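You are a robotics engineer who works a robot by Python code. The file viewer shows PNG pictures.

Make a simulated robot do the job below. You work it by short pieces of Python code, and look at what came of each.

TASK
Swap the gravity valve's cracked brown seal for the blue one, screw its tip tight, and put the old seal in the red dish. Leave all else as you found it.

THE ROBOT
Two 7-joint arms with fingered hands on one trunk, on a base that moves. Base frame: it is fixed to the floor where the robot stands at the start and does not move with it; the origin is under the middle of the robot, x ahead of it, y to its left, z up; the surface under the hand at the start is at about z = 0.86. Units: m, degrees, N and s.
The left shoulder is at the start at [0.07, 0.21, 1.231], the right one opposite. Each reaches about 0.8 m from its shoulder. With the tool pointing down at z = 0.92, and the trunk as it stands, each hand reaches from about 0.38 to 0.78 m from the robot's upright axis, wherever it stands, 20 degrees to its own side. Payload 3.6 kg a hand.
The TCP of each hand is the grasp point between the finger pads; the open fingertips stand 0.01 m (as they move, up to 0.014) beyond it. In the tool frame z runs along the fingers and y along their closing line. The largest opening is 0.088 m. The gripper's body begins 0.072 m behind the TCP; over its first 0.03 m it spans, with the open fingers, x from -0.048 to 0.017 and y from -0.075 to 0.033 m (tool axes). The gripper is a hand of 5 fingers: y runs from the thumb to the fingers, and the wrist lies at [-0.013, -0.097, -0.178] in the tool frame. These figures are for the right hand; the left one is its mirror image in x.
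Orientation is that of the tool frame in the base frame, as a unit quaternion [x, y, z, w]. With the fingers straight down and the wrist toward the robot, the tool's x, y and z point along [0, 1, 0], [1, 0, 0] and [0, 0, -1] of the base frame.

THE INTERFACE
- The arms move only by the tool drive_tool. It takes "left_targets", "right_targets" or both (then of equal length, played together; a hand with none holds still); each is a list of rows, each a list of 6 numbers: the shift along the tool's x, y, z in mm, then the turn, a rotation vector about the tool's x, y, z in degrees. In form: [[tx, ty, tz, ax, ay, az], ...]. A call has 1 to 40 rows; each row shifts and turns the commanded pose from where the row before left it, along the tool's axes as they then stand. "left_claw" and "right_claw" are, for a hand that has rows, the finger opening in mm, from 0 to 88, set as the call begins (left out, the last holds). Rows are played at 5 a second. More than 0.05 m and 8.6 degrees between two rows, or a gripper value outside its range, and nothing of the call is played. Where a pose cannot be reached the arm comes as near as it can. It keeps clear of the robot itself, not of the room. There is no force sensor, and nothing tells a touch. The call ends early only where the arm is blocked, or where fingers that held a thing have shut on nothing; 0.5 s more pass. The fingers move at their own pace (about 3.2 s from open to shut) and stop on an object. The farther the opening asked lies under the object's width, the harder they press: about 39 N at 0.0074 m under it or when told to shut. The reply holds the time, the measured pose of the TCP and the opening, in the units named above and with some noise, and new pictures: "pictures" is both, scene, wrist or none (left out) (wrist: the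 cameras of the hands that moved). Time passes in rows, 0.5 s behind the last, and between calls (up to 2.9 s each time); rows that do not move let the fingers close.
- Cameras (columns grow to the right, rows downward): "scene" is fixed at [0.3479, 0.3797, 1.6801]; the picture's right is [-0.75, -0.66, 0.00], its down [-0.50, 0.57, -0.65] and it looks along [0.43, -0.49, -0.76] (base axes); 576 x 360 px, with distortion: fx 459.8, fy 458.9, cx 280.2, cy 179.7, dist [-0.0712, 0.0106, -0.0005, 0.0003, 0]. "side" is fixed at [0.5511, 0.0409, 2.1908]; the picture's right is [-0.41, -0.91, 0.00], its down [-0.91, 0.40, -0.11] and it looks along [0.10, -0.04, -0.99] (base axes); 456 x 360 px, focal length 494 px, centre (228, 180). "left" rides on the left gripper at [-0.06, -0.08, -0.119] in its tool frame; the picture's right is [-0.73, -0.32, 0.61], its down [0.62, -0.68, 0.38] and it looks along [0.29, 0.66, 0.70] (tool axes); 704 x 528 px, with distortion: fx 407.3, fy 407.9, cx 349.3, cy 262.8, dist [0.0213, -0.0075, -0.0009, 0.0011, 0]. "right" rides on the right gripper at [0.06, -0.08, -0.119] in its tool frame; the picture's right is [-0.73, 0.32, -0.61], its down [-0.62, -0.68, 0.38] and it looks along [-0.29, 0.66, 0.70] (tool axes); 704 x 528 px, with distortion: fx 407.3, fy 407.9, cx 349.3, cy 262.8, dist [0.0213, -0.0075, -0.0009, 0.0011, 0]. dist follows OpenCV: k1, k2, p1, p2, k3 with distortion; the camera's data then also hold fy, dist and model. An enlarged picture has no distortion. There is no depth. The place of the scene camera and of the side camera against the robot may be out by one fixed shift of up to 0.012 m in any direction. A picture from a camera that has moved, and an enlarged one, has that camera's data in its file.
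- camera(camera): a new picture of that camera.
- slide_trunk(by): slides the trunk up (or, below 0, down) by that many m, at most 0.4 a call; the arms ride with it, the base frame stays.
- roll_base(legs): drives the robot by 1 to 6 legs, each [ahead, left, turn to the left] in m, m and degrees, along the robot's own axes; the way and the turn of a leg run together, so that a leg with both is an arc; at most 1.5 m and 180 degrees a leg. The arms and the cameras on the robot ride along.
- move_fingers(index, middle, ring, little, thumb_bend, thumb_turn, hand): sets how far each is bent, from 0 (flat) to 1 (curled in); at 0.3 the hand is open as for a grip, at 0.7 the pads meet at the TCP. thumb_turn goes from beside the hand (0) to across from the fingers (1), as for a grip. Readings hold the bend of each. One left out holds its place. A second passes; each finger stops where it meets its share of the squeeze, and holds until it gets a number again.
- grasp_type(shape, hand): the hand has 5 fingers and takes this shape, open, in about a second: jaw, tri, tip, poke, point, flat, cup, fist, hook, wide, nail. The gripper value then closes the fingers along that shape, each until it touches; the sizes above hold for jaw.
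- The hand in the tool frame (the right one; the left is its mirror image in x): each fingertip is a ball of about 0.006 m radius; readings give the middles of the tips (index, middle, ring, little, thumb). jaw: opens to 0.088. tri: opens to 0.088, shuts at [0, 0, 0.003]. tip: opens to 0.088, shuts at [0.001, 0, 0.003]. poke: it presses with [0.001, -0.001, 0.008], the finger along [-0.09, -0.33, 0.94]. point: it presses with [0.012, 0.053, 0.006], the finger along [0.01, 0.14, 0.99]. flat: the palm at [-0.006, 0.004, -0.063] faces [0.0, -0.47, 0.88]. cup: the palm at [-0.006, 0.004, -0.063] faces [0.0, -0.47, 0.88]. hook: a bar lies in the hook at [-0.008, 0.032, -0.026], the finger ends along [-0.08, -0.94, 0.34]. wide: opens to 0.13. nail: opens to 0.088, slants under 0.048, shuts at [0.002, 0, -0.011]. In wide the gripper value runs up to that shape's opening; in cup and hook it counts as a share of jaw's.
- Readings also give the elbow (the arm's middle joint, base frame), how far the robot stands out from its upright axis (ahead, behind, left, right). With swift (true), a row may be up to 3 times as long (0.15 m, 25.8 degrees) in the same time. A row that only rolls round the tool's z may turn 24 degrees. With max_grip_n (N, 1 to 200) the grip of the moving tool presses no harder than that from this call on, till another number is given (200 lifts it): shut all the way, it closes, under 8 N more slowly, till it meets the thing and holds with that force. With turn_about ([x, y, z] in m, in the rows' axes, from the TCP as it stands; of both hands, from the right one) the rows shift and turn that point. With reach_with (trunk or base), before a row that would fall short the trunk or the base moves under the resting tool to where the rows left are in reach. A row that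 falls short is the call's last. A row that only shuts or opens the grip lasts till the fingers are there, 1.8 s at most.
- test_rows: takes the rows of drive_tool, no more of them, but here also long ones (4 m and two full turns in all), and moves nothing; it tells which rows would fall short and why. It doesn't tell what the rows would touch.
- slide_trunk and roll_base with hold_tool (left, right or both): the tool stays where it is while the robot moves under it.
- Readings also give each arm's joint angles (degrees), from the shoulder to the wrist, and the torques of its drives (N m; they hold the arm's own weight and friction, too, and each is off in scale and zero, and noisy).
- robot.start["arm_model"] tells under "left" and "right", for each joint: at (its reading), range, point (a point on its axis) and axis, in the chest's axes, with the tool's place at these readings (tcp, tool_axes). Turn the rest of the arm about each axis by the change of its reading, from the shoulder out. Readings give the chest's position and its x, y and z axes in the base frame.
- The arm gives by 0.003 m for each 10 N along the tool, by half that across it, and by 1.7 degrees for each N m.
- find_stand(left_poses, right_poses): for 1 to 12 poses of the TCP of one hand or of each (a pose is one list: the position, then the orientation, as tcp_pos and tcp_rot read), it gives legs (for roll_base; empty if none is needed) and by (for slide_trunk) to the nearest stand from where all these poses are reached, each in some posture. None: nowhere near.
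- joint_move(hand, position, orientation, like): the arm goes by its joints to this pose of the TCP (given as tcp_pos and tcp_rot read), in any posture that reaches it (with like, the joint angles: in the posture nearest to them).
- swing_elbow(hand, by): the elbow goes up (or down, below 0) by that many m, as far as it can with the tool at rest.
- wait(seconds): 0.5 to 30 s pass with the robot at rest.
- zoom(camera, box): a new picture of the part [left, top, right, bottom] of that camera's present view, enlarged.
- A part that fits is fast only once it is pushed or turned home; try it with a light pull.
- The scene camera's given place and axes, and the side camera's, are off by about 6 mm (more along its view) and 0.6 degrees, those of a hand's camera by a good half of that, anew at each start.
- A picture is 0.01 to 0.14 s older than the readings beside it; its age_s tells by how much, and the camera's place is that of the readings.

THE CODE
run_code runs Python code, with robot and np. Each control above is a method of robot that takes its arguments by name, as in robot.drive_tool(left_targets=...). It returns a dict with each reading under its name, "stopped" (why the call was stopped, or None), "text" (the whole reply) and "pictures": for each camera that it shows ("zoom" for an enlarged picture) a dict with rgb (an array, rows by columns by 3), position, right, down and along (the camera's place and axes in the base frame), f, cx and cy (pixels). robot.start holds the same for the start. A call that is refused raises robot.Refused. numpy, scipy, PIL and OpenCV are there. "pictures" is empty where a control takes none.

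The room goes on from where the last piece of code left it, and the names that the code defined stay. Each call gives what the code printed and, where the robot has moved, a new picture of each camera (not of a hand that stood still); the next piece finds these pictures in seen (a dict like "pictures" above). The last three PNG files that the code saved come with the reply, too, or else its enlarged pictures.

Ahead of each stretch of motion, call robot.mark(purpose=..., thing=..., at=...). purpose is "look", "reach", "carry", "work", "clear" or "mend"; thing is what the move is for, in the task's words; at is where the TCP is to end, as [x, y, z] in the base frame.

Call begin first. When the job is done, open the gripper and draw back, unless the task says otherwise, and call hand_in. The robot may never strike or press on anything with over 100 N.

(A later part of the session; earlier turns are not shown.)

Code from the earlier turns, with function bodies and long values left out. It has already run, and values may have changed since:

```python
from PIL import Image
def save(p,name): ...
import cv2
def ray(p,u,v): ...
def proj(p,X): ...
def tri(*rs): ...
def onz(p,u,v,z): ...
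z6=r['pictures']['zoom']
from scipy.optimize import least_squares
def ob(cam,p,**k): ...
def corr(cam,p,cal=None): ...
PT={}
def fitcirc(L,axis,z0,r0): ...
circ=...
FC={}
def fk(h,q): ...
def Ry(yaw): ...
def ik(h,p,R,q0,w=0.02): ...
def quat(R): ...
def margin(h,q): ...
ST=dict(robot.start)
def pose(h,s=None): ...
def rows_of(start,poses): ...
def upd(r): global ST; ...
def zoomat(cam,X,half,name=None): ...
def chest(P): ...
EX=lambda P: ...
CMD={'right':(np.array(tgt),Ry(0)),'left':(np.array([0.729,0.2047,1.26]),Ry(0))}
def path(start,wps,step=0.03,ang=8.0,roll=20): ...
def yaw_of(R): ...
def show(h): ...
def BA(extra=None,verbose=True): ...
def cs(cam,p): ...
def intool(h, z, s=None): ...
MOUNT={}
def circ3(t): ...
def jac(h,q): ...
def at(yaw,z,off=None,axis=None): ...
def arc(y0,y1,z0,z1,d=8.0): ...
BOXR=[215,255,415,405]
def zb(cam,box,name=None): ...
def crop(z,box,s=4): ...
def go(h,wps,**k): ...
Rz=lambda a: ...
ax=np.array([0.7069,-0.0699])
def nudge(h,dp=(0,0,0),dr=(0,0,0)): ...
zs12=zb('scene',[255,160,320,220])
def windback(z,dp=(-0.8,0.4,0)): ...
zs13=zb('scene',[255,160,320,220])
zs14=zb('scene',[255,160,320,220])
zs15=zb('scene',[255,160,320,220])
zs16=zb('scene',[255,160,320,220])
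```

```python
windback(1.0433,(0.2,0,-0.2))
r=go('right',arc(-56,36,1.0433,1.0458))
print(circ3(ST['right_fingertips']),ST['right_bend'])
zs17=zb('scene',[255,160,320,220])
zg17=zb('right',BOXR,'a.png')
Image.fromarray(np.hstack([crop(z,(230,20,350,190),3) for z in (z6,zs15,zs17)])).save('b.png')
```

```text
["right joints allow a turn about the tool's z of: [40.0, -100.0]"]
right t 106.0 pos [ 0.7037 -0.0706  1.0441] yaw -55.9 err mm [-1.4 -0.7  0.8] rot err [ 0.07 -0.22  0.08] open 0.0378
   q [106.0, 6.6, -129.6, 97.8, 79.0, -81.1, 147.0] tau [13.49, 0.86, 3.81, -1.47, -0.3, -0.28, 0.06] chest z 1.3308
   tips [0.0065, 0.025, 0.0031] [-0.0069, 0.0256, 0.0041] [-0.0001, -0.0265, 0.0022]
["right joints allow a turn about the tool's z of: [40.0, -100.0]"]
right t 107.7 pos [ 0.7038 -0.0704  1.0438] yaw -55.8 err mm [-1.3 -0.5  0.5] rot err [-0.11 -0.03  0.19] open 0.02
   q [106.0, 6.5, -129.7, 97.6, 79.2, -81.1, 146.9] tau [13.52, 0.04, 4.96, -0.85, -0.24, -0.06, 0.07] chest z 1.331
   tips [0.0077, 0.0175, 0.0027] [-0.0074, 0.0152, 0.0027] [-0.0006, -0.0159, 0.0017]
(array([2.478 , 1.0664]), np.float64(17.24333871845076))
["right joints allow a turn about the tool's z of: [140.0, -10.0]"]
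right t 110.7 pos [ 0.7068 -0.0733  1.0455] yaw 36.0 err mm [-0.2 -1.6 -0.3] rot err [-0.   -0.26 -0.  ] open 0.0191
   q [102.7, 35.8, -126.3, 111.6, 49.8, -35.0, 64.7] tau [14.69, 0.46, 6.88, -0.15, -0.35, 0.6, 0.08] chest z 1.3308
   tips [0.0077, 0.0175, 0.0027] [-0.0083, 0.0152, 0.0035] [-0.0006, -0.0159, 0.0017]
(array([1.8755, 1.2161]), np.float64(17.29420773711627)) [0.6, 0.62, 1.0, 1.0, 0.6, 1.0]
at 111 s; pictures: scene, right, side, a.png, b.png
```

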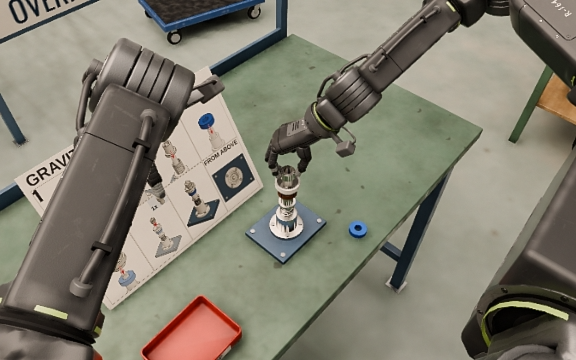

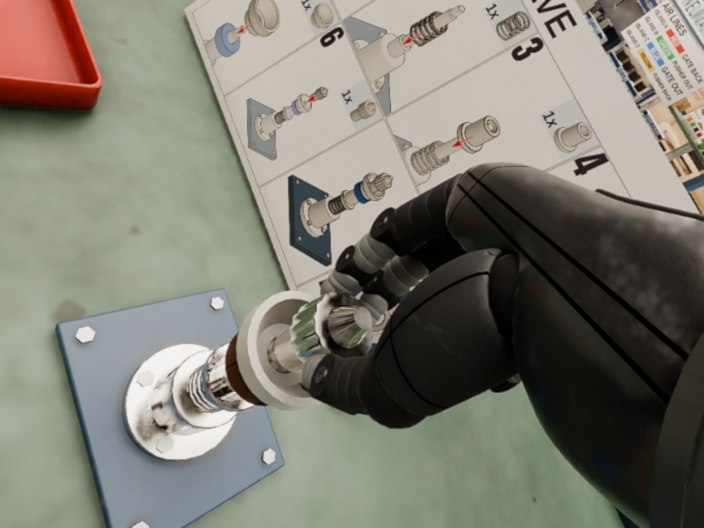

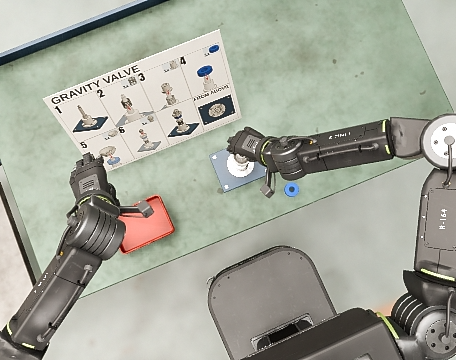

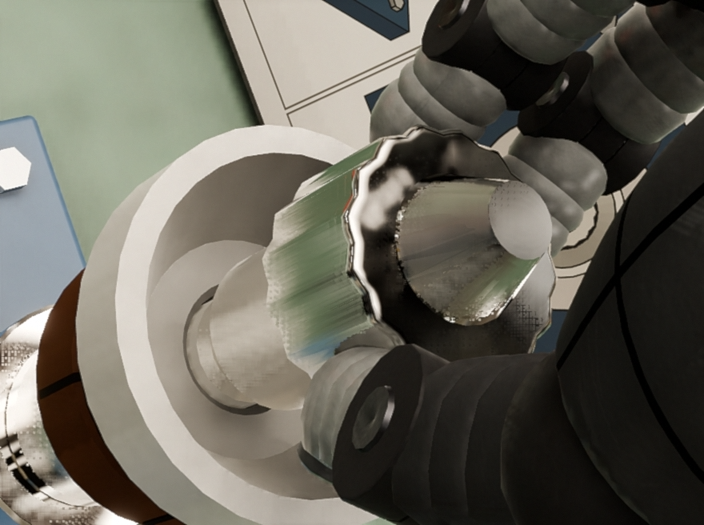

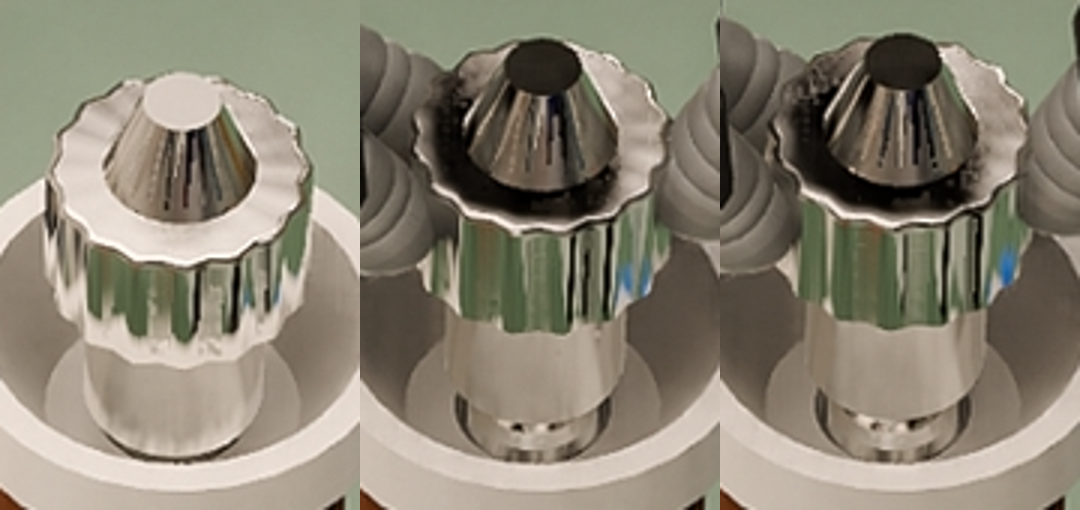

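```python
r=go('right',arc(36,132,1.0458,1.0478))
print(circ3(ST['right_fingertips']),ST['right_bend'])
zs18=zb('scene',[255,160,320,220])
zg18=zb('right',BOXR,'a.png')
Image.fromarray(np.hstack([crop(z,(230,20,350,190),3) for z in (zs16,zs17,zs18)])).save('b.png')
```

```text
["right joints allow a turn about the tool's z of: [60.0, -20.0]"]
right t 113.8 pos [ 0.7075 -0.0675  1.0485] yaw 132.1 err mm [-1.2  2.1  0.7] rot err [-0.21 -0.08  0.09] open 0.0172
   q [86.9, 24.3, -104.4, 69.4, 130.9, -75.7, -97.2] tau [15.03, -0.03, 5.14, -0.06, 0.33, -0.01, 0.12] chest z 1.3308
   tips [0.007, 0.016, 0.0033] [-0.006, 0.0148, 0.0041] [-0.0001, -0.0166, 0.0029]
(array([1.9184, 0.0336]), np.float64(16.755579276377848)) [0.6, 0.61, 1.0, 1.0, 0.61, 1.0]
at 114 s; pictures: scene, right, side, a.png, b.png
```

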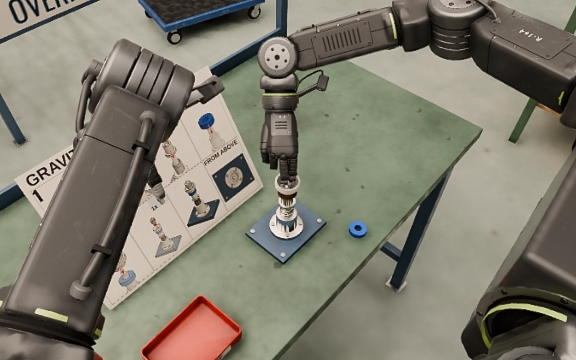

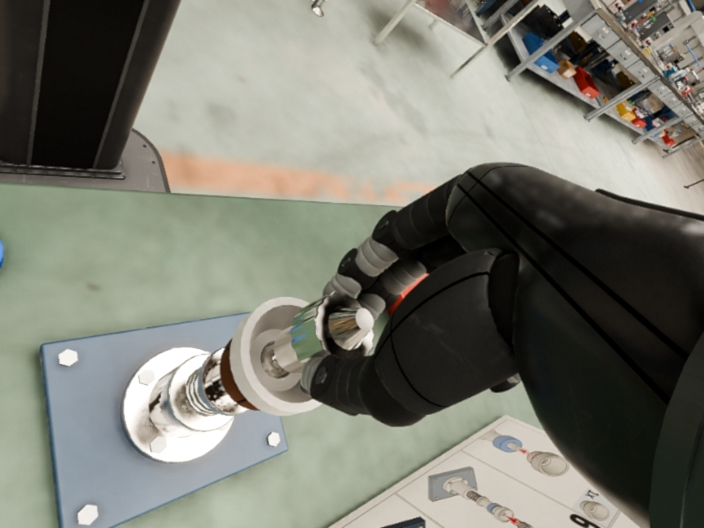

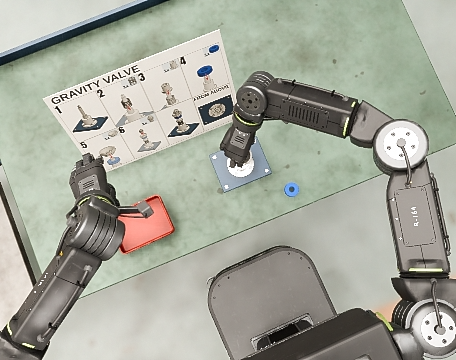

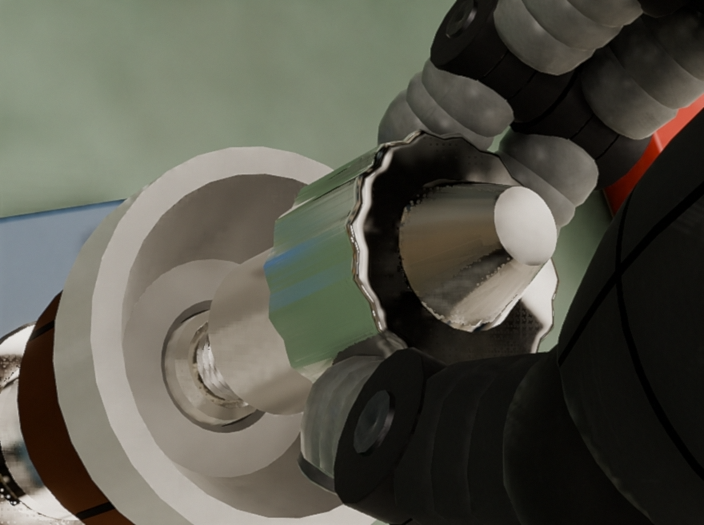

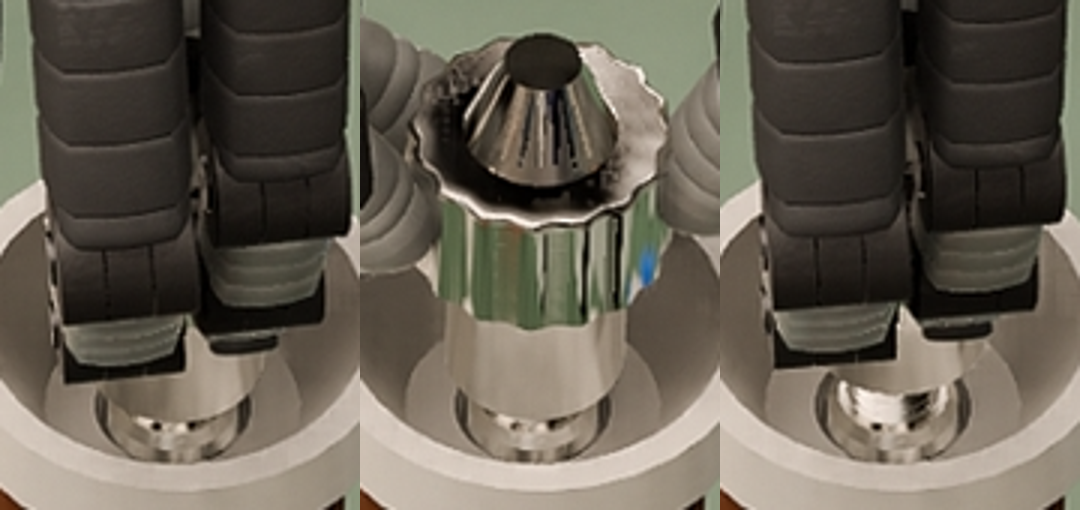

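```python
TIPOFF=CMD['right']
pc=TIPOFF[0]
w=[(pc+[0,0,0.012],Ry(132),0.004),(pc+[0,0,0.035],Ry(124),0.012)]
t=robot.test_rows(right_targets=rows_of(CMD['right'],path(CMD['right'],w)))['text']; print(t); assert t.startswith('every')
robot.mark(purpose='carry',thing="gravity valve's tip",at=[0.72,-0.32,1.0])
r=go('right',w)
zt1=zb('right',BOXR,'a.png')
zt1s=zb('scene',[250,140,325,215],'b.png')
def camat(h,p,R):
    z=dict(robot.start['pictures'][h]); 
    for k in('right','down','along'): z[k]=R@MOUNT[h][k]
    z['position']=np.array(p)+R@MOUNT[h]['position']; return corr(h,z)
MOUNT['right']['position']=np.array([0.06,-0.08,-0.119]); MOUNT['left']['position']=np.array([-0.06,-0.08,-0.119])
for P,y in [([0.72,-0.30,1.0],60),([0.72,-0.30,1.0],90),([0.76,-0.28,0.98],90),([0.76,-0.28,0.98],110),([0.76,-0.28,0.95],110),([0.78,-0.27,0.98],124)]:
    c=camat('right',P,Ry(y)); print(P,y,proj(c,[[*ax,1.0],[*ax,1.04],PT['blue']]).round(), robot.test_rows(right_targets=rows_of(CMD['right'],[(P,Ry(y))]))['text'][:60])
```

```text
every row is in reach
right fingertips at the last pose, as now bent (base frame): [[0.693, -0.059, 1.08], [0.705, -0.052, 1.079], [0.727, -0.059, 1.138], [0.736, -0.055, 1.142], [0.717, -0.083, 1.08]]
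["right joints allow a turn about the tool's z of: [60.0, -20.0]"]
right t 115.6 pos [ 0.709  -0.0701  1.0823] yaw 124.1 err mm [ 0.3 -0.5 -0.5] rot err [-0.25  0.04  0.08] open 0.0184
   q [91.6, 27.6, -105.5, 74.8, 133.4, -71.6, -88.6] tau [14.8, 0.11, 5.76, -0.4, 0.4, -0.02, 0.07] chest z 1.3294
   tips [0.007, 0.016, 0.0033] [-0.0077, 0.0139, 0.0023] [0.0011, -0.017, 0.002]
[0.72, -0.3, 1.0] 60 [[ 292.  -49.]
 [ 332. -121.]
 [ -20.  130.]] every row is in reach
right fingertips at the last pose, as 
[0.72, -0.3, 1.0] 90 [[432.  74.]
 [477.  31.]
 [158. 125.]] every row is in reach
right fingertips at the last pose, as 
[0.76, -0.28, 0.98] 90 [[408.  16.]
 [458. -42.]
 [ 90.  72.]] every row is in reach
right fingertips at the last pose, as 
[0.76, -0.28, 0.98] 110 [[483. 100.]
 [536.  58.]
 [204.  97.]] every row is in reach
right fingertips at the last pose, as 
[0.76, -0.28, 0.95] 110 [[522.  69.]
 [585.  19.]
 [220.  68.]] every row is in reach
right fingertips at the last pose, as 
[0.78, -0.27, 0.98] 124 [[507. 137.]
 [563.  99.]
 [246. 103.]] right hand would fall short: row 1 (row 1: joint 5, 6 at its
at 116 s; pictures: scene, right, side, a.png, b.png
```

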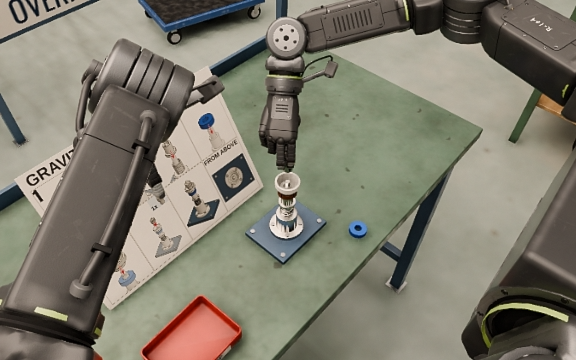

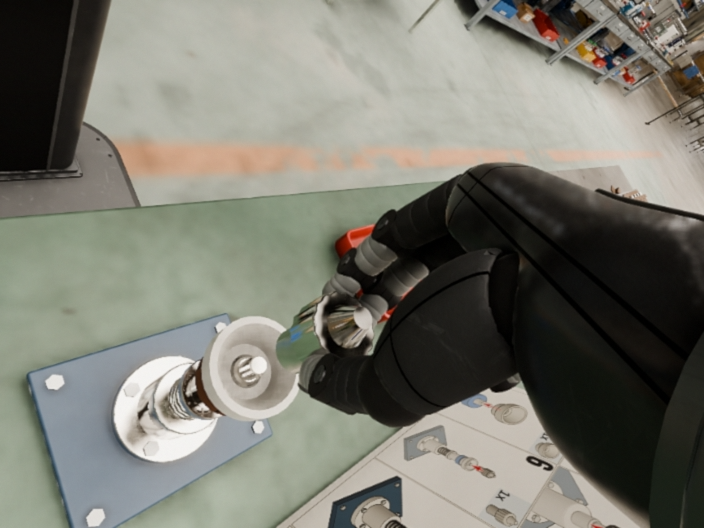

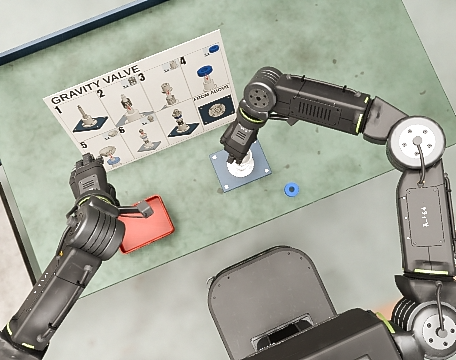

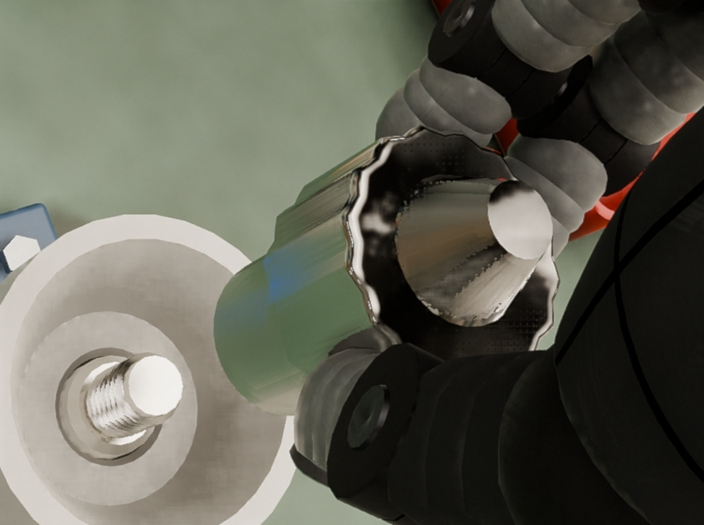

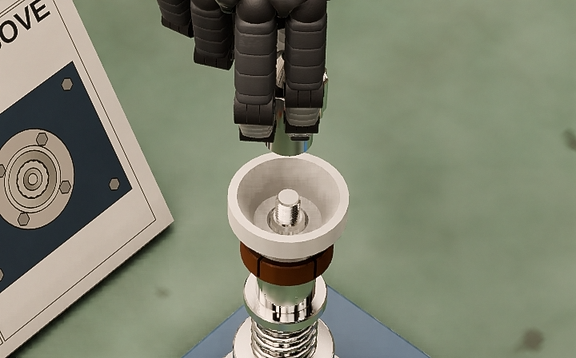

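```python
ob('right',zt1,stud=(155.5,385)); ob('scene',zt1s,stud=(288.5,196.5))
zr6=zoomat('right',[0.704,-0.069,0.88],130,'c.png')
def fitcirc(L,axis,z0,r0):
    def f(x): return [np.linalg.norm(onz(cs(c,p),*uv,x[0])[:2]-axis)-x[1] for c,p,U in L for uv in U]
    s=least_squares(f,[z0,r0],x_scale=0.001); return s.x,np.abs(s.fun).max()
for n,L in circ.items():
    x,e=fitcirc(L,ax,1.02,0.02); FC[n]=x; print(n,'z %.4f dia %.1f err %.1f'%(x[0],x[1]*2000,e*1000))
o,d=ray(cs('scene',zt1s),288.5,196.5); print('stud',tri((o,d),(np.array([*ax,0]),np.array([0,0,1.]))))
for y in(-15,-25,-35):
    w=[([*ax,1.08],Ry(y)),([*ax,1.0],Ry(y)),([*ax,1.06],Ry(y)),([0.65,0.075,0.88],Ry(y)),([0.664,0.236,0.88],Ry(y)),([0.588,-0.167,0.93],Ry(y)),([0.588,-0.167,0.872],Ry(y)),([*ax,1.06],Ry(y))]
    print(y,robot.test_rows(left_targets=rows_of(CMD['left'],[CMD['left']]+w),right_targets=rows_of(CMD['right'],[([0.74,-0.32,1.0],Ry(95))]*9))['text'].split('\n')[0])
```

```text
knurl_top z 1.0447 dia 26.8 err 0.5
knurl_bot z 1.0289 dia 27.1 err 0.4
cup_top_out z 1.0212 dia 48.3 err 0.5
cup_top_in z 1.0215 dia 40.1 err 0.9
cup_rimbot z 1.0115 dia 47.7 err 1.0
seal_bot z 0.9894 dia 39.1 err 0.4
seal_top z 1.0015 dia 39.3 err 0.8
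neck_bot z 1.0099 dia 19.9 err 0.6
cup_floor z 1.0072 dia 27.3 err 0.4
cone_base z 1.0445 dia 15.2 err 0.3
stud (array([ 0.7069, -0.0699,  1.0207]), [0.0001, 0.0001])
-15 every row is in reach
-25 every row is in reach
-35 every row is in reach
at 116 s; pictures: scene, side, c.png
```

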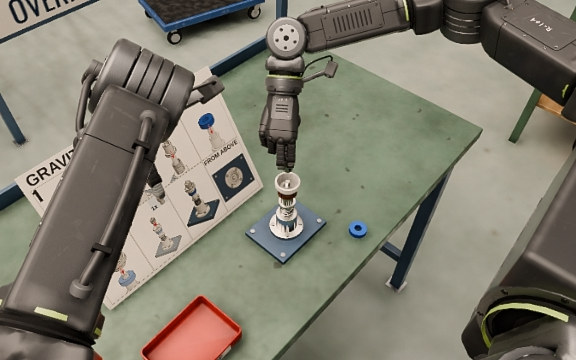

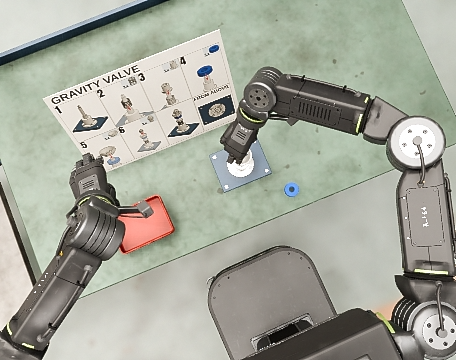

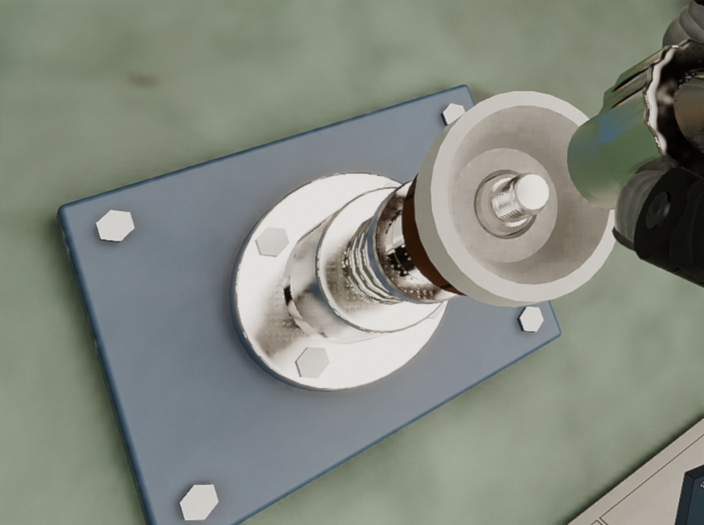

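```python
ob('right',zr6,C=(115.5,225),B=(199.5,502),A=(531.5,319))
LY=-20
robot.mark(purpose='reach',thing="valve's cup (right hand holds the tip aside)",at=[*ax,1.0195])
r=upd(robot.grasp_type(shape='tri',hand='left'))
CMD['left']=(np.array([0.729,0.2043,1.26]),Ry(0))
r=go('left',[([*ax,1.07],Ry(LY),0.028)],claw=68,other=[([0.72,-0.16,1.075],Ry(110),0.032),([0.74,-0.32,1.0],Ry(95),0.032)])
show('right')
zl1=zoomat('left',[*ax,1.02],60,'a.png')
zl1b=zoomat('left',[*ax,0.88],130,'b.png')
zr7=zoomat('right',[*ax,1.03],60,'c.png')
```

```text
["left joints allow a turn about the tool's z of: [120.0, -80.0]", "right joints allow a turn about the tool's z of: [50.0, -20.0]"]
left t 120.5 pos [ 0.7066 -0.0701  1.0707] yaw -19.8 err mm [-0.3 -0.2  0.7] rot err [ 0.16 -0.03  0.21] open 0.0674
   q [92.6, 13.1, -107.2, 100.9, 50.5, -63.4, 82.6] tau [13.07, -0.33, 6.49, 0.49, -0.53, -0.1, 0.07] chest z 1.3305
   tips [-0.0071, 0.0402, 0.0047] [0.0073, 0.04, 0.0024] [-0.0002, -0.0414, 0.0016]
right t 120.5 pos [ 0.738  -0.318   1.0043] yaw 95.3 err mm [-2.   2.   4.3] rot err [-0.22 -0.12  0.27] open 0.0176
   q [80.7, 50.3, -104.3, 60.3, 135.0, -70.0, -100.3] tau [13.06, 1.34, 4.9, -0.14, 0.39, -0.07, 0.1] chest z 1.3305
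   tips [0.0081, 0.0155, 0.0027] [-0.0082, 0.0154, 0.004] [-0.0016, -0.0159, 0.0039]
at 120 s; pictures: scene, right, left, side, a.png, b.png, c.png
```

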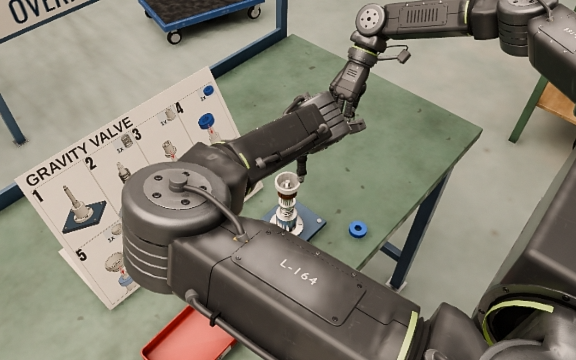

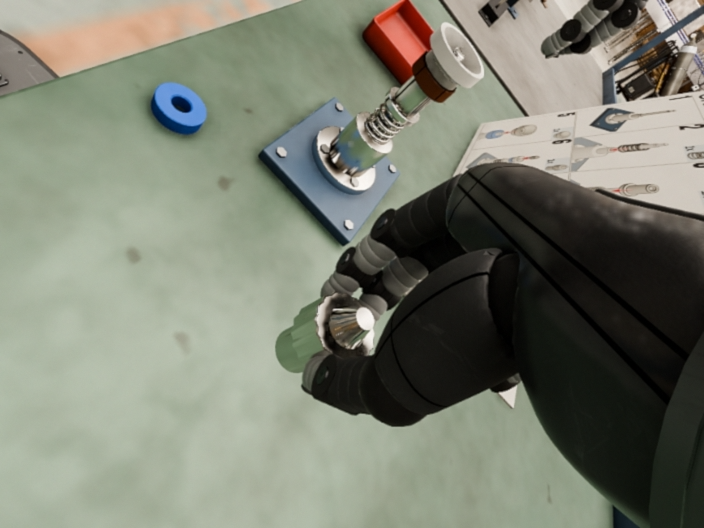

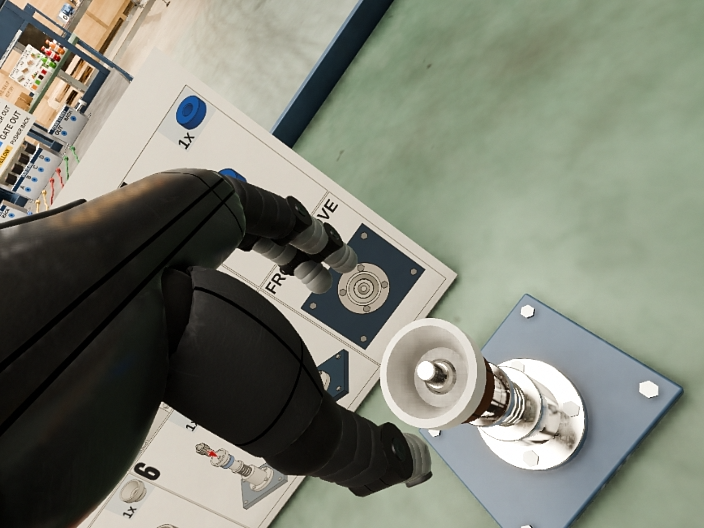

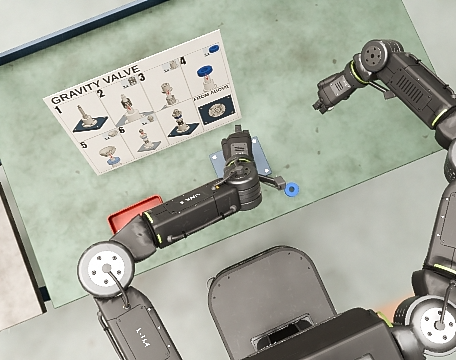

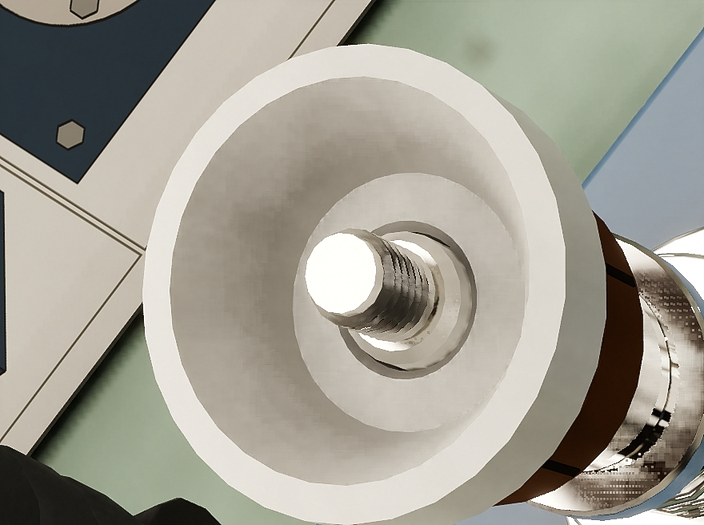

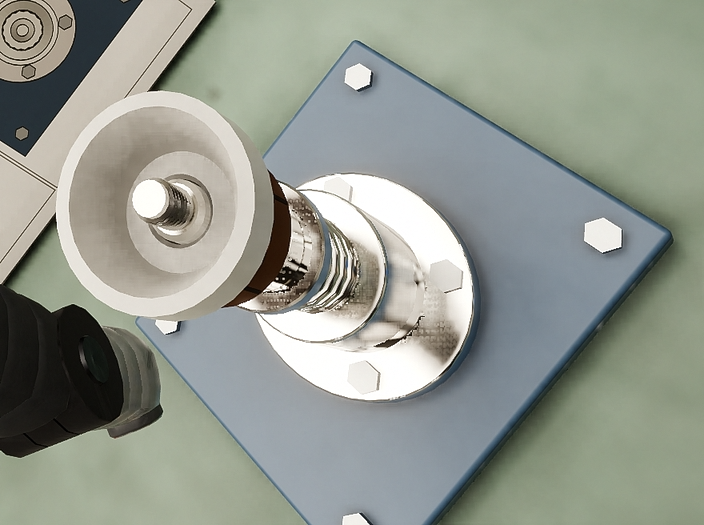

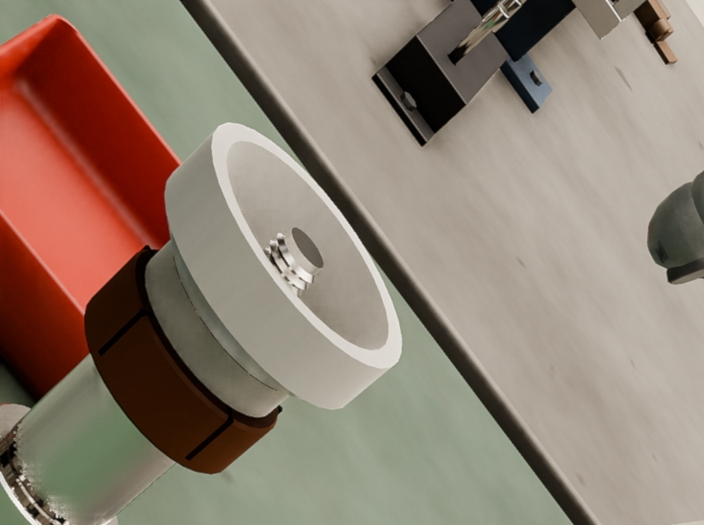

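```python
ob('left',zl1,stud=(341.5,274)); ob('left',zl1b,B=(358,76),C=(602.5,234.5))
BA(EX)
print('cup centre by left cam',onz(cs('left',zl1),350,280,1.0212),'stud',onz(cs('left',zl1),341.5,274,1.0207))
robot.mark(purpose='reach',thing="valve's cup",at=[*ax,1.0195])
r=go('left',[([*ax,1.0195],Ry(LY),0.013)],claw=60)
zr8=zoomat('right',[*ax,1.02],60,'a.png')
zr8b=zb('right',[140,70,420,250],'b.png')
BOXL=[270,235,510,415]
zl2=zb('left',BOXL,'c.png')
```

```text
cost 17.60719546199727 100
scene [ 1.9502 -2.7361  1.8279] [0.3655 0.6186 0.1692] sd [2.9295 3.3372 3.9193]
side [ 2.8911 -0.4536 -1.5446] [0.16   0.0504 0.1421] sd [3.6099 3.7616 3.966 ]
right [1.3947 1.236  0.628 ] [ 0.0533  0.0652 -0.1447] sd [0.9631 0.6928 1.1735]
left [-0.126  -1.6109  5.1651] [-0.257  -0.4823  0.0559] sd [1.1275 0.942  1.4959]
A [ 0.7518 -0.013   0.8764] [0.3968 0.4082 1.6646]
blue [ 0.5882 -0.1669  0.8731] [0.499  0.5128 1.8108]
spot1 [ 0.6504 -0.184   0.861 ] [0.6786 0.7046 1.8051]
stud [ 0.7068 -0.0695  1.0214] [0.3094 0.3324 1.5314]
top [ 0.7069 -0.0696  1.0555] [0.2945 0.3117 1.5161]
cup centre by left cam [ 0.7057 -0.0696  1.0212] stud [ 0.7072 -0.0694  1.0207]
["left joints allow a turn about the tool's z of: [40.0, -80.0]"]
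left t 121.8 pos [ 0.7067 -0.0695  1.0213] yaw -20.0 err mm [-0.2  0.4  1.8] rot err [ 0.16 -0.03  0.05] open 0.0627
   q [86.5, 12.1, -109.6, 97.6, 43.8, -61.0, 84.3] tau [12.57, 0.5, 6.37, 1.02, -0.61, -0.02, 0.08] chest z 1.3306
   tips [-0.0062, 0.0357, 0.0032] [0.0074, 0.0358, 0.0045] [-0.0003, -0.0354, 0.003]
at 122 s; pictures: scene, left, side, a.png, b.png, c.png
```

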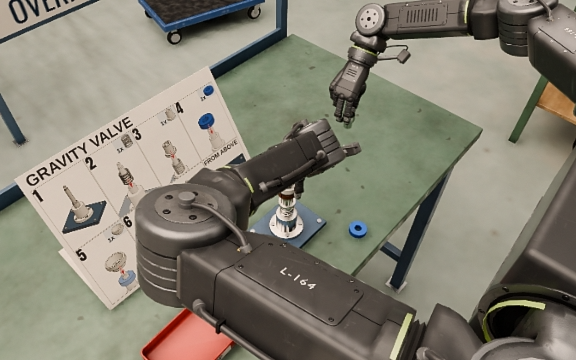

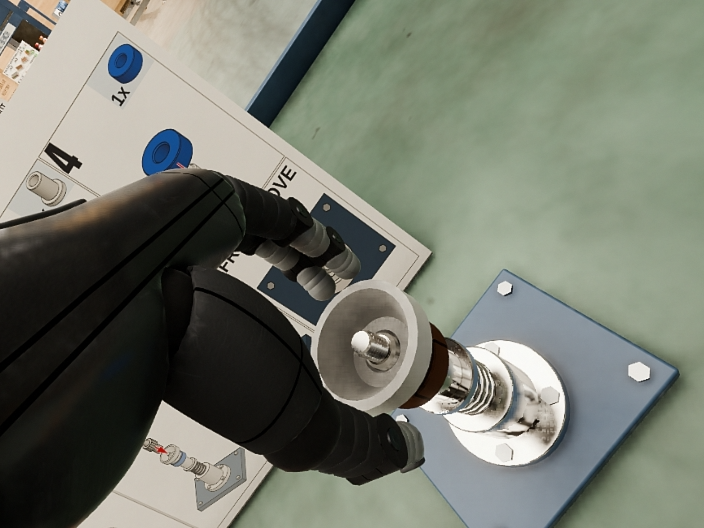

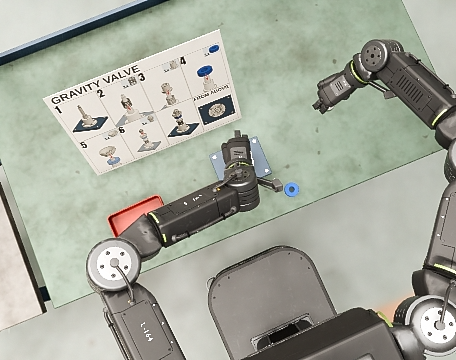

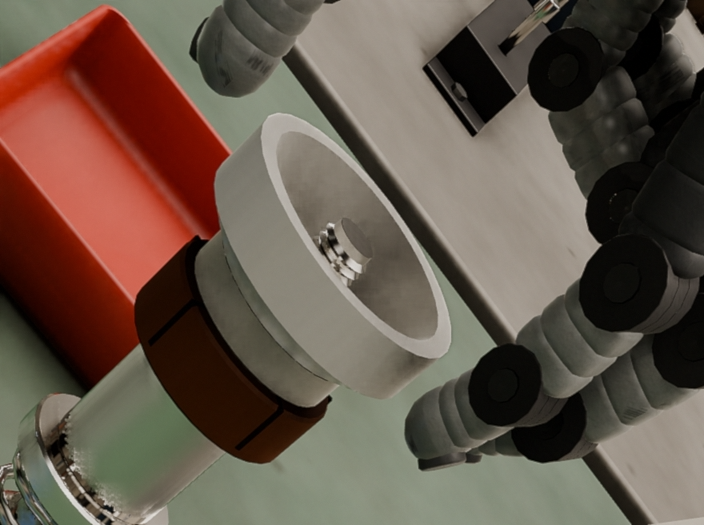

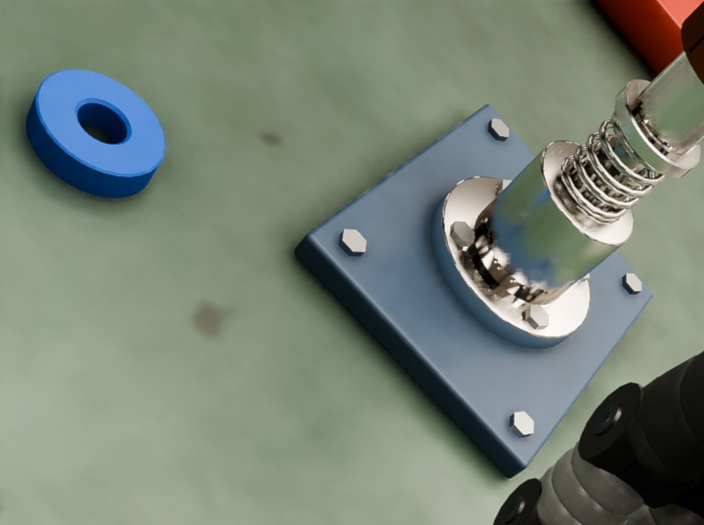

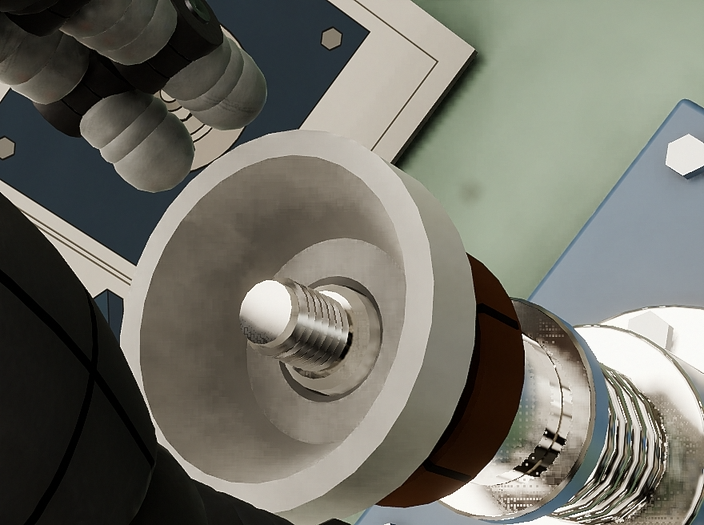

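```python
ob('right',zr8,stud=(356.5,238)); ob('right',zr8b,C=(354,241),D=(500,128),B=(522.5,422.5),A=(633,282),blue=(104,121.5),spot1=(208,319),spot2=(270,138))
BA(EX)
def ring(c,r,n=None,N=90):
    a=np.linspace(0,2*np.pi,N); n=np.array([0,0,1.]) if n is None else np.array(n)/np.linalg.norm(n)
    u=np.cross(n,[0.3,1,0]); u/=np.linalg.norm(u); v=np.cross(n,u)
    return np.array(c)+r*(np.outer(np.cos(a),u)+np.outer(np.sin(a),v))
def overlay(q,rings=(),balls=(),name='a.png'):
    im=np.ascontiguousarray(q['rgb']).astype(np.uint8).copy()
    for R_ in rings: cv2.polylines(im,[(proj(q,R_)*16).astype(np.int32)],False,(255,255,0),1,cv2.LINE_AA,4)
    for c,rad in balls:
        u=proj(q,c)[0]; cv2.circle(im,tuple(int(x) for x in u*16),int(16*rad*q['f']/((c-q['position'])@q['along'])),(255,0,0),1,cv2.LINE_AA,4)
    Image.fromarray(im).save(name)
def tipsw(h):
    p,R=pose(h); t=ST[h+'_fingertips']; return [p+R@np.array(t[i]) for i in(0,1,4)]
ax=PT['stud'][:2].copy()
overlay(cs('right',zr8),[ring([*ax,1.0215],0.024),ring([*ax,1.012],0.024),ring([*ax,1.0018],0.0195),ring([*ax,0.9897],0.0195)],[(t,0.006) for t in tipsw('left')])
print(tipsw('left')); show('right')
```

```text
cost 19.736289688659816 116
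scene [ 1.7928 -2.6363  2.1611] [0.3718 0.6356 0.1908] sd [2.8993 3.2264 3.7721]
side [ 2.8781 -0.5417 -1.0643] [0.1556 0.0528 0.1911] sd [3.5918 3.749  3.7598]
right [1.2962 1.2585 0.5784] [ 0.0178  0.1046 -0.0941] sd [0.9444 0.6824 1.103 ]
left [-0.0962 -1.5381  5.2987] [-0.2295 -0.4672  0.0769] sd [1.1015 0.9265 1.4854]
A [ 0.7518 -0.0131  0.8764] [0.3725 0.3828 1.5689]
blue [ 0.5881 -0.1667  0.8734] [0.4091 0.4148 1.5859]
spot1 [ 0.6501 -0.184   0.8613] [0.5763 0.622  1.6395]
stud [ 0.7068 -0.0696  1.0213] [0.2941 0.3216 1.489 ]
top [ 0.7068 -0.0696  1.0555] [0.2867 0.2926 1.4895]
[array([ 0.7381, -0.0875,  1.0181]), array([ 0.7429, -0.0747,  1.0168]), array([ 0.6733, -0.0577,  1.0183])]
right t 121.8 pos [ 0.7381 -0.3181  1.0043] yaw 95.3 err mm [-1.9  1.9  4.3] rot err [-0.22 -0.12  0.27] open 0.0176
   q [80.7, 50.3, -104.3, 60.3, 135.0, -70.0, -100.3] tau [12.78, 1.57, 4.73, -0.3, 0.39, -0.05, 0.08] chest z 1.3306
   tips [0.0081, 0.0155, 0.0027] [-0.0082, 0.0154, 0.004] [0.0001, -0.0173, 0.0028]
at 122 s; pictures: a.png
```

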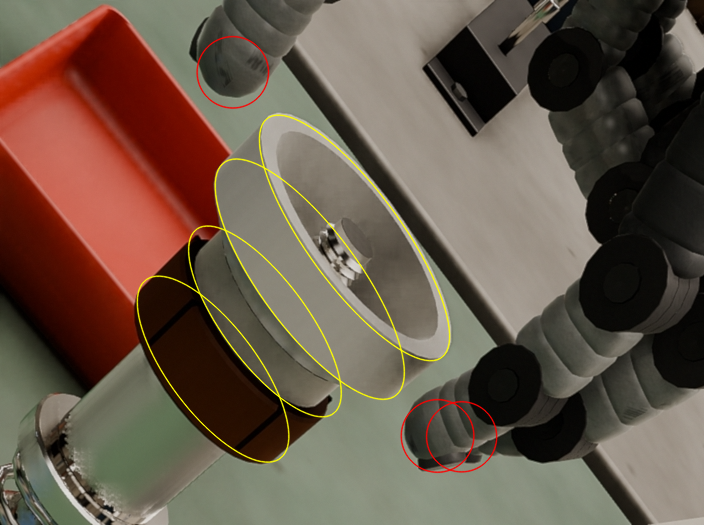

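```python
nudge('left',(0,0.2,1.3))
r=go('left',[([*ax,1.0195],Ry(LY))],claw=0,grip=8,post=6)
print(circ3(ST['left_fingertips']))
zl3=zb('left',BOXL,'a.png')
BOXRS=[370,0,550,135]
zr9=zb('right',BOXRS,'b.png')
print(ST['right_opening'])
```

```text
["left joints allow a turn about the tool's z of: [40.0, -80.0]"]
left t 123.8 pos [ 0.7046 -0.0705  1.02  ] yaw -19.8 err mm [-2.2 -0.9  0.5] rot err [ 0.16 -0.03  0.21] open 0.0407
   q [86.3, 12.1, -109.6, 97.8, 43.6, -61.1, 84.5] tau [12.67, 0.23, 6.08, 1.13, -0.43, 0.01, 0.01] chest z 1.3305
   tips [-0.0062, 0.0276, 0.0044] [0.0074, 0.0287, 0.0033] [0.0004, -0.0275, 0.0034]
(array([2.8174, 0.7348]), np.float64(28.33814038078619))
0.0176
at 124 s; pictures: scene, left, side, a.png, b.png
```

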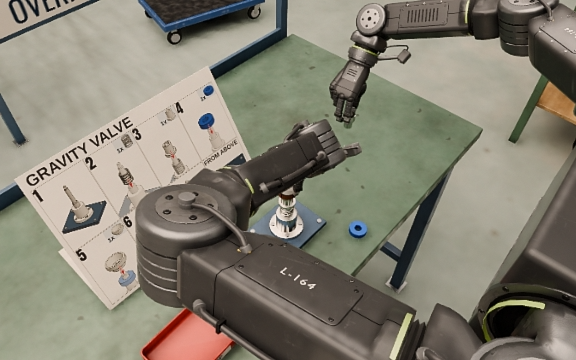

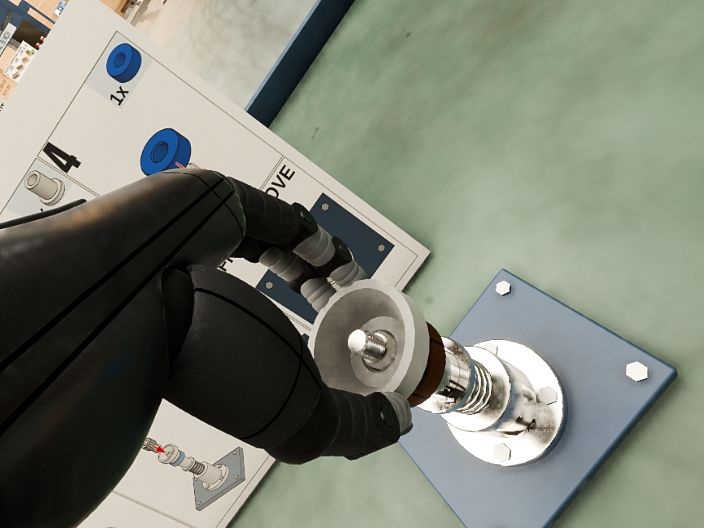

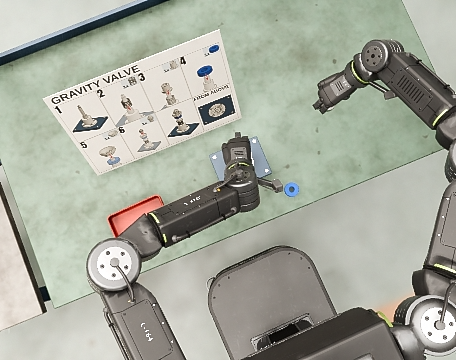

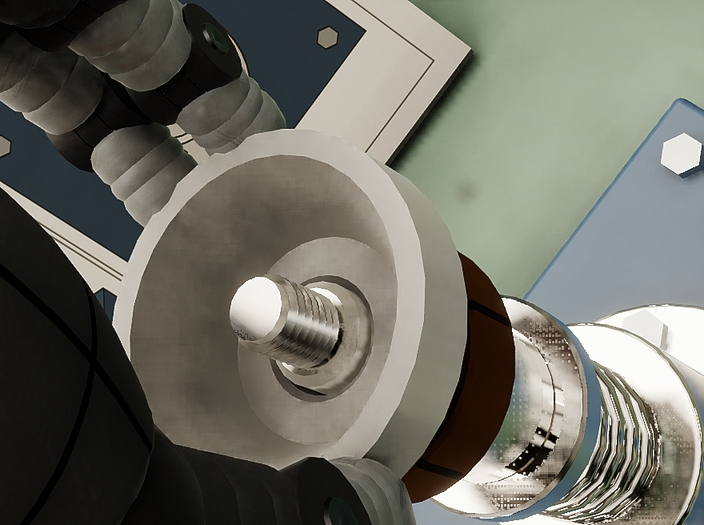

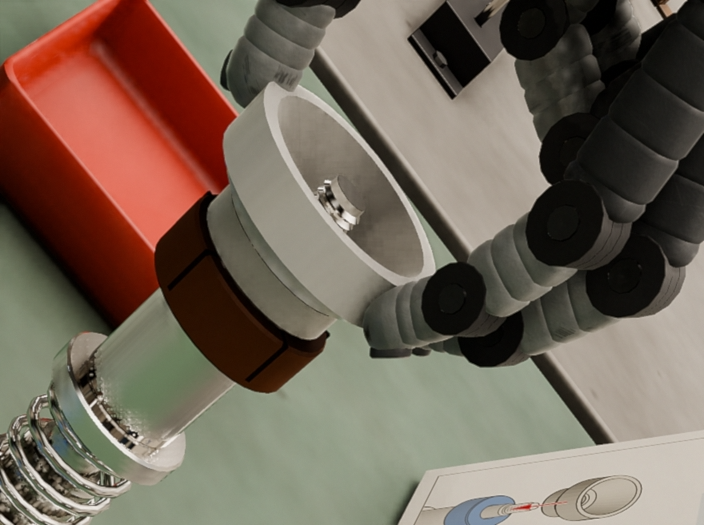

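```python
CUP=np.array([0.665,0.072])
robot.mark(purpose='carry',thing="valve's cup",at=[*CUP,0.879])
r=go('left',[([*ax,1.030],Ry(LY),0.004),([*ax,1.055],Ry(LY),0.013)])
zl4=zb('left',BOXL,'a.png'); zr10=zb('right',BOXRS,'b.png')
assert ST['left_opening']>0.036
r=go('left',[([0.695,-0.02,1.052],Ry(LY),0.026),([0.675,0.05,0.99],Ry(LY),0.035),([*CUP,0.92],Ry(LY),0.03),([*CUP,0.886],Ry(LY),0.012)])
zl5=zb('left',BOXL,'c.png')
```

```text
["left joints allow a turn about the tool's z of: [40.0, -80.0]"]
left t 125.4 pos [ 0.7046 -0.0704  1.0548] yaw -19.8 err mm [-2.2 -0.8 -0.2] rot err [ 0.16 -0.03  0.21] open 0.0406
   q [90.8, 12.7, -108.1, 100.3, 48.3, -62.8, 83.5] tau [13.27, -0.26, 6.59, 0.5, -0.52, -0.03, 0.04] chest z 1.3303
   tips [-0.0062, 0.0276, 0.0044] [0.0076, 0.028, 0.0024] [0.0004, -0.0275, 0.0034]
["left joints allow a turn about the tool's z of: [170.0, -120.0]"]
left t 128.0 pos [0.663  0.0719 0.8871] yaw -19.8 err mm [-2.  -0.1  1.1] rot err [0.12 0.23 0.21] open 0.0406
   q [71.4, 32.6, -118.8, 104.1, 16.5, -50.0, 91.1] tau [10.68, 0.03, 5.03, 1.63, -0.57, -0.06, 0.1] chest z 1.3308
   tips [-0.0062, 0.0276, 0.0044] [0.0084, 0.0273, 0.0028] [0.0004, -0.0275, 0.0034]
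at 128 s; pictures: scene, left, side, a.png, b.png, c.png
```

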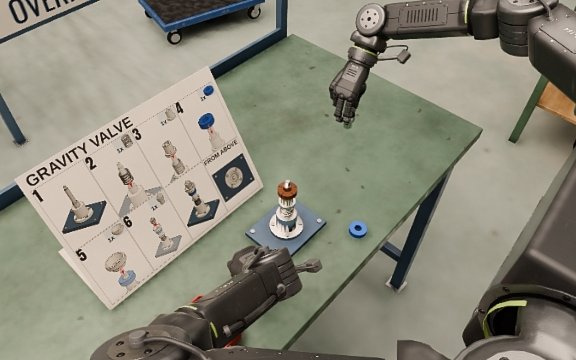

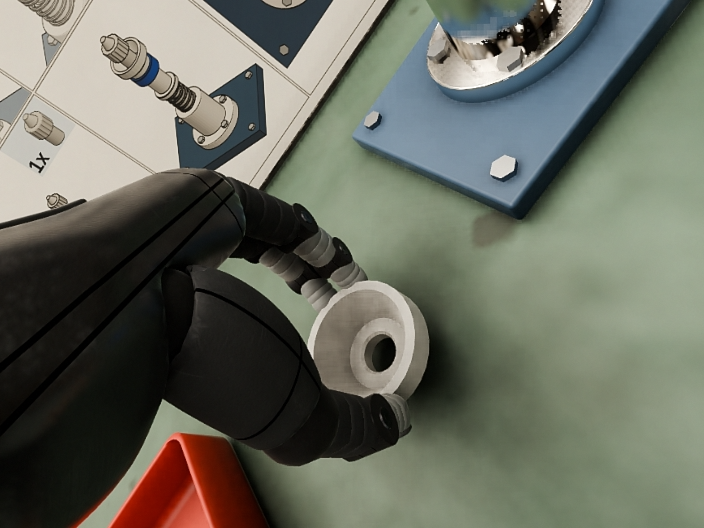

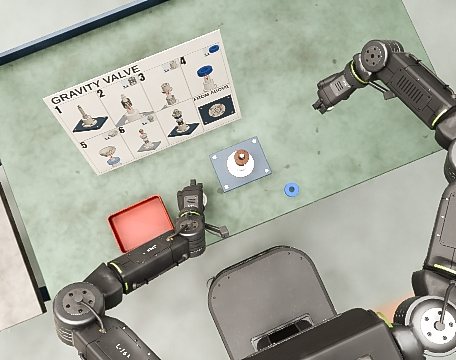

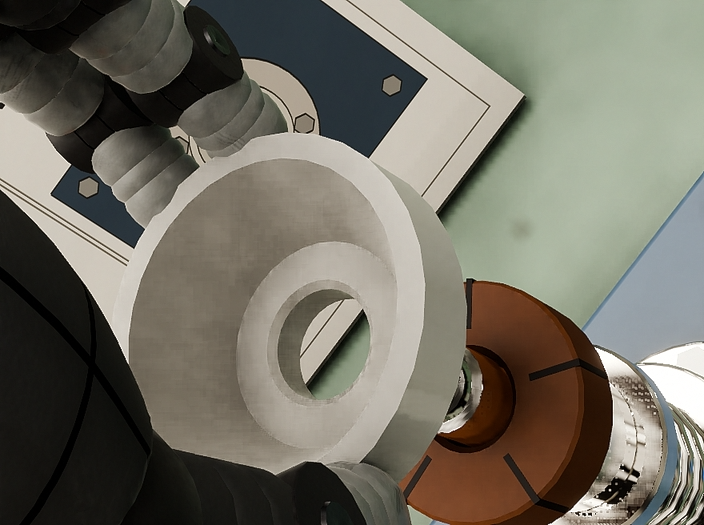

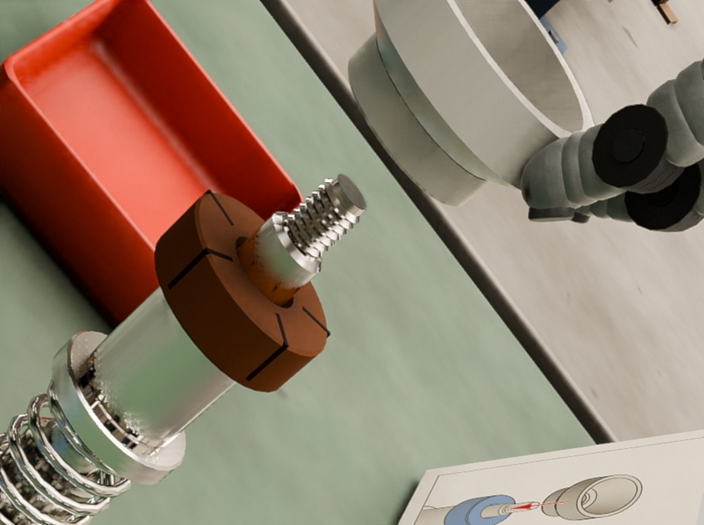

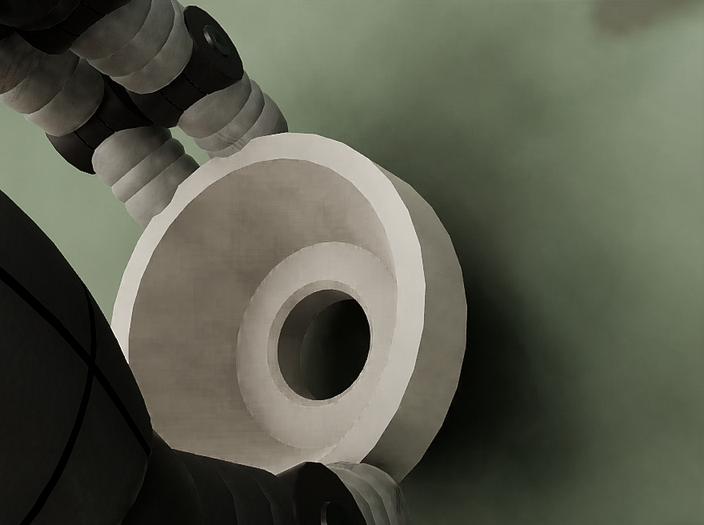

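```python
zl5b=zb('left',[340,80,560,245],'b.png')
r=go('left',[([*CUP,0.878],Ry(LY),0.003)])
zl6=zb('left',BOXL,'a.png')
zr11=zoomat('right',[*CUP,0.87],45,'c.png')
```

```text
["left joints allow a turn about the tool's z of: [160.0, -130.0]"]
left t 128.8 pos [0.6625 0.0726 0.8812] yaw -19.8 err mm [-2.5  0.6  3.2] rot err [0.12 0.23 0.21] open 0.0409
   q [70.5, 32.2, -118.6, 102.8, 15.9, -49.6, 91.3] tau [8.97, 0.04, 4.3, 1.9, -0.35, 0.14, -0.02] chest z 1.3309
   tips [-0.0062, 0.0276, 0.0044] [0.0084, 0.0273, 0.0028] [0.0007, -0.0267, 0.0024]
at 129 s; pictures: scene, left, side, b.png, a.png, c.png
```

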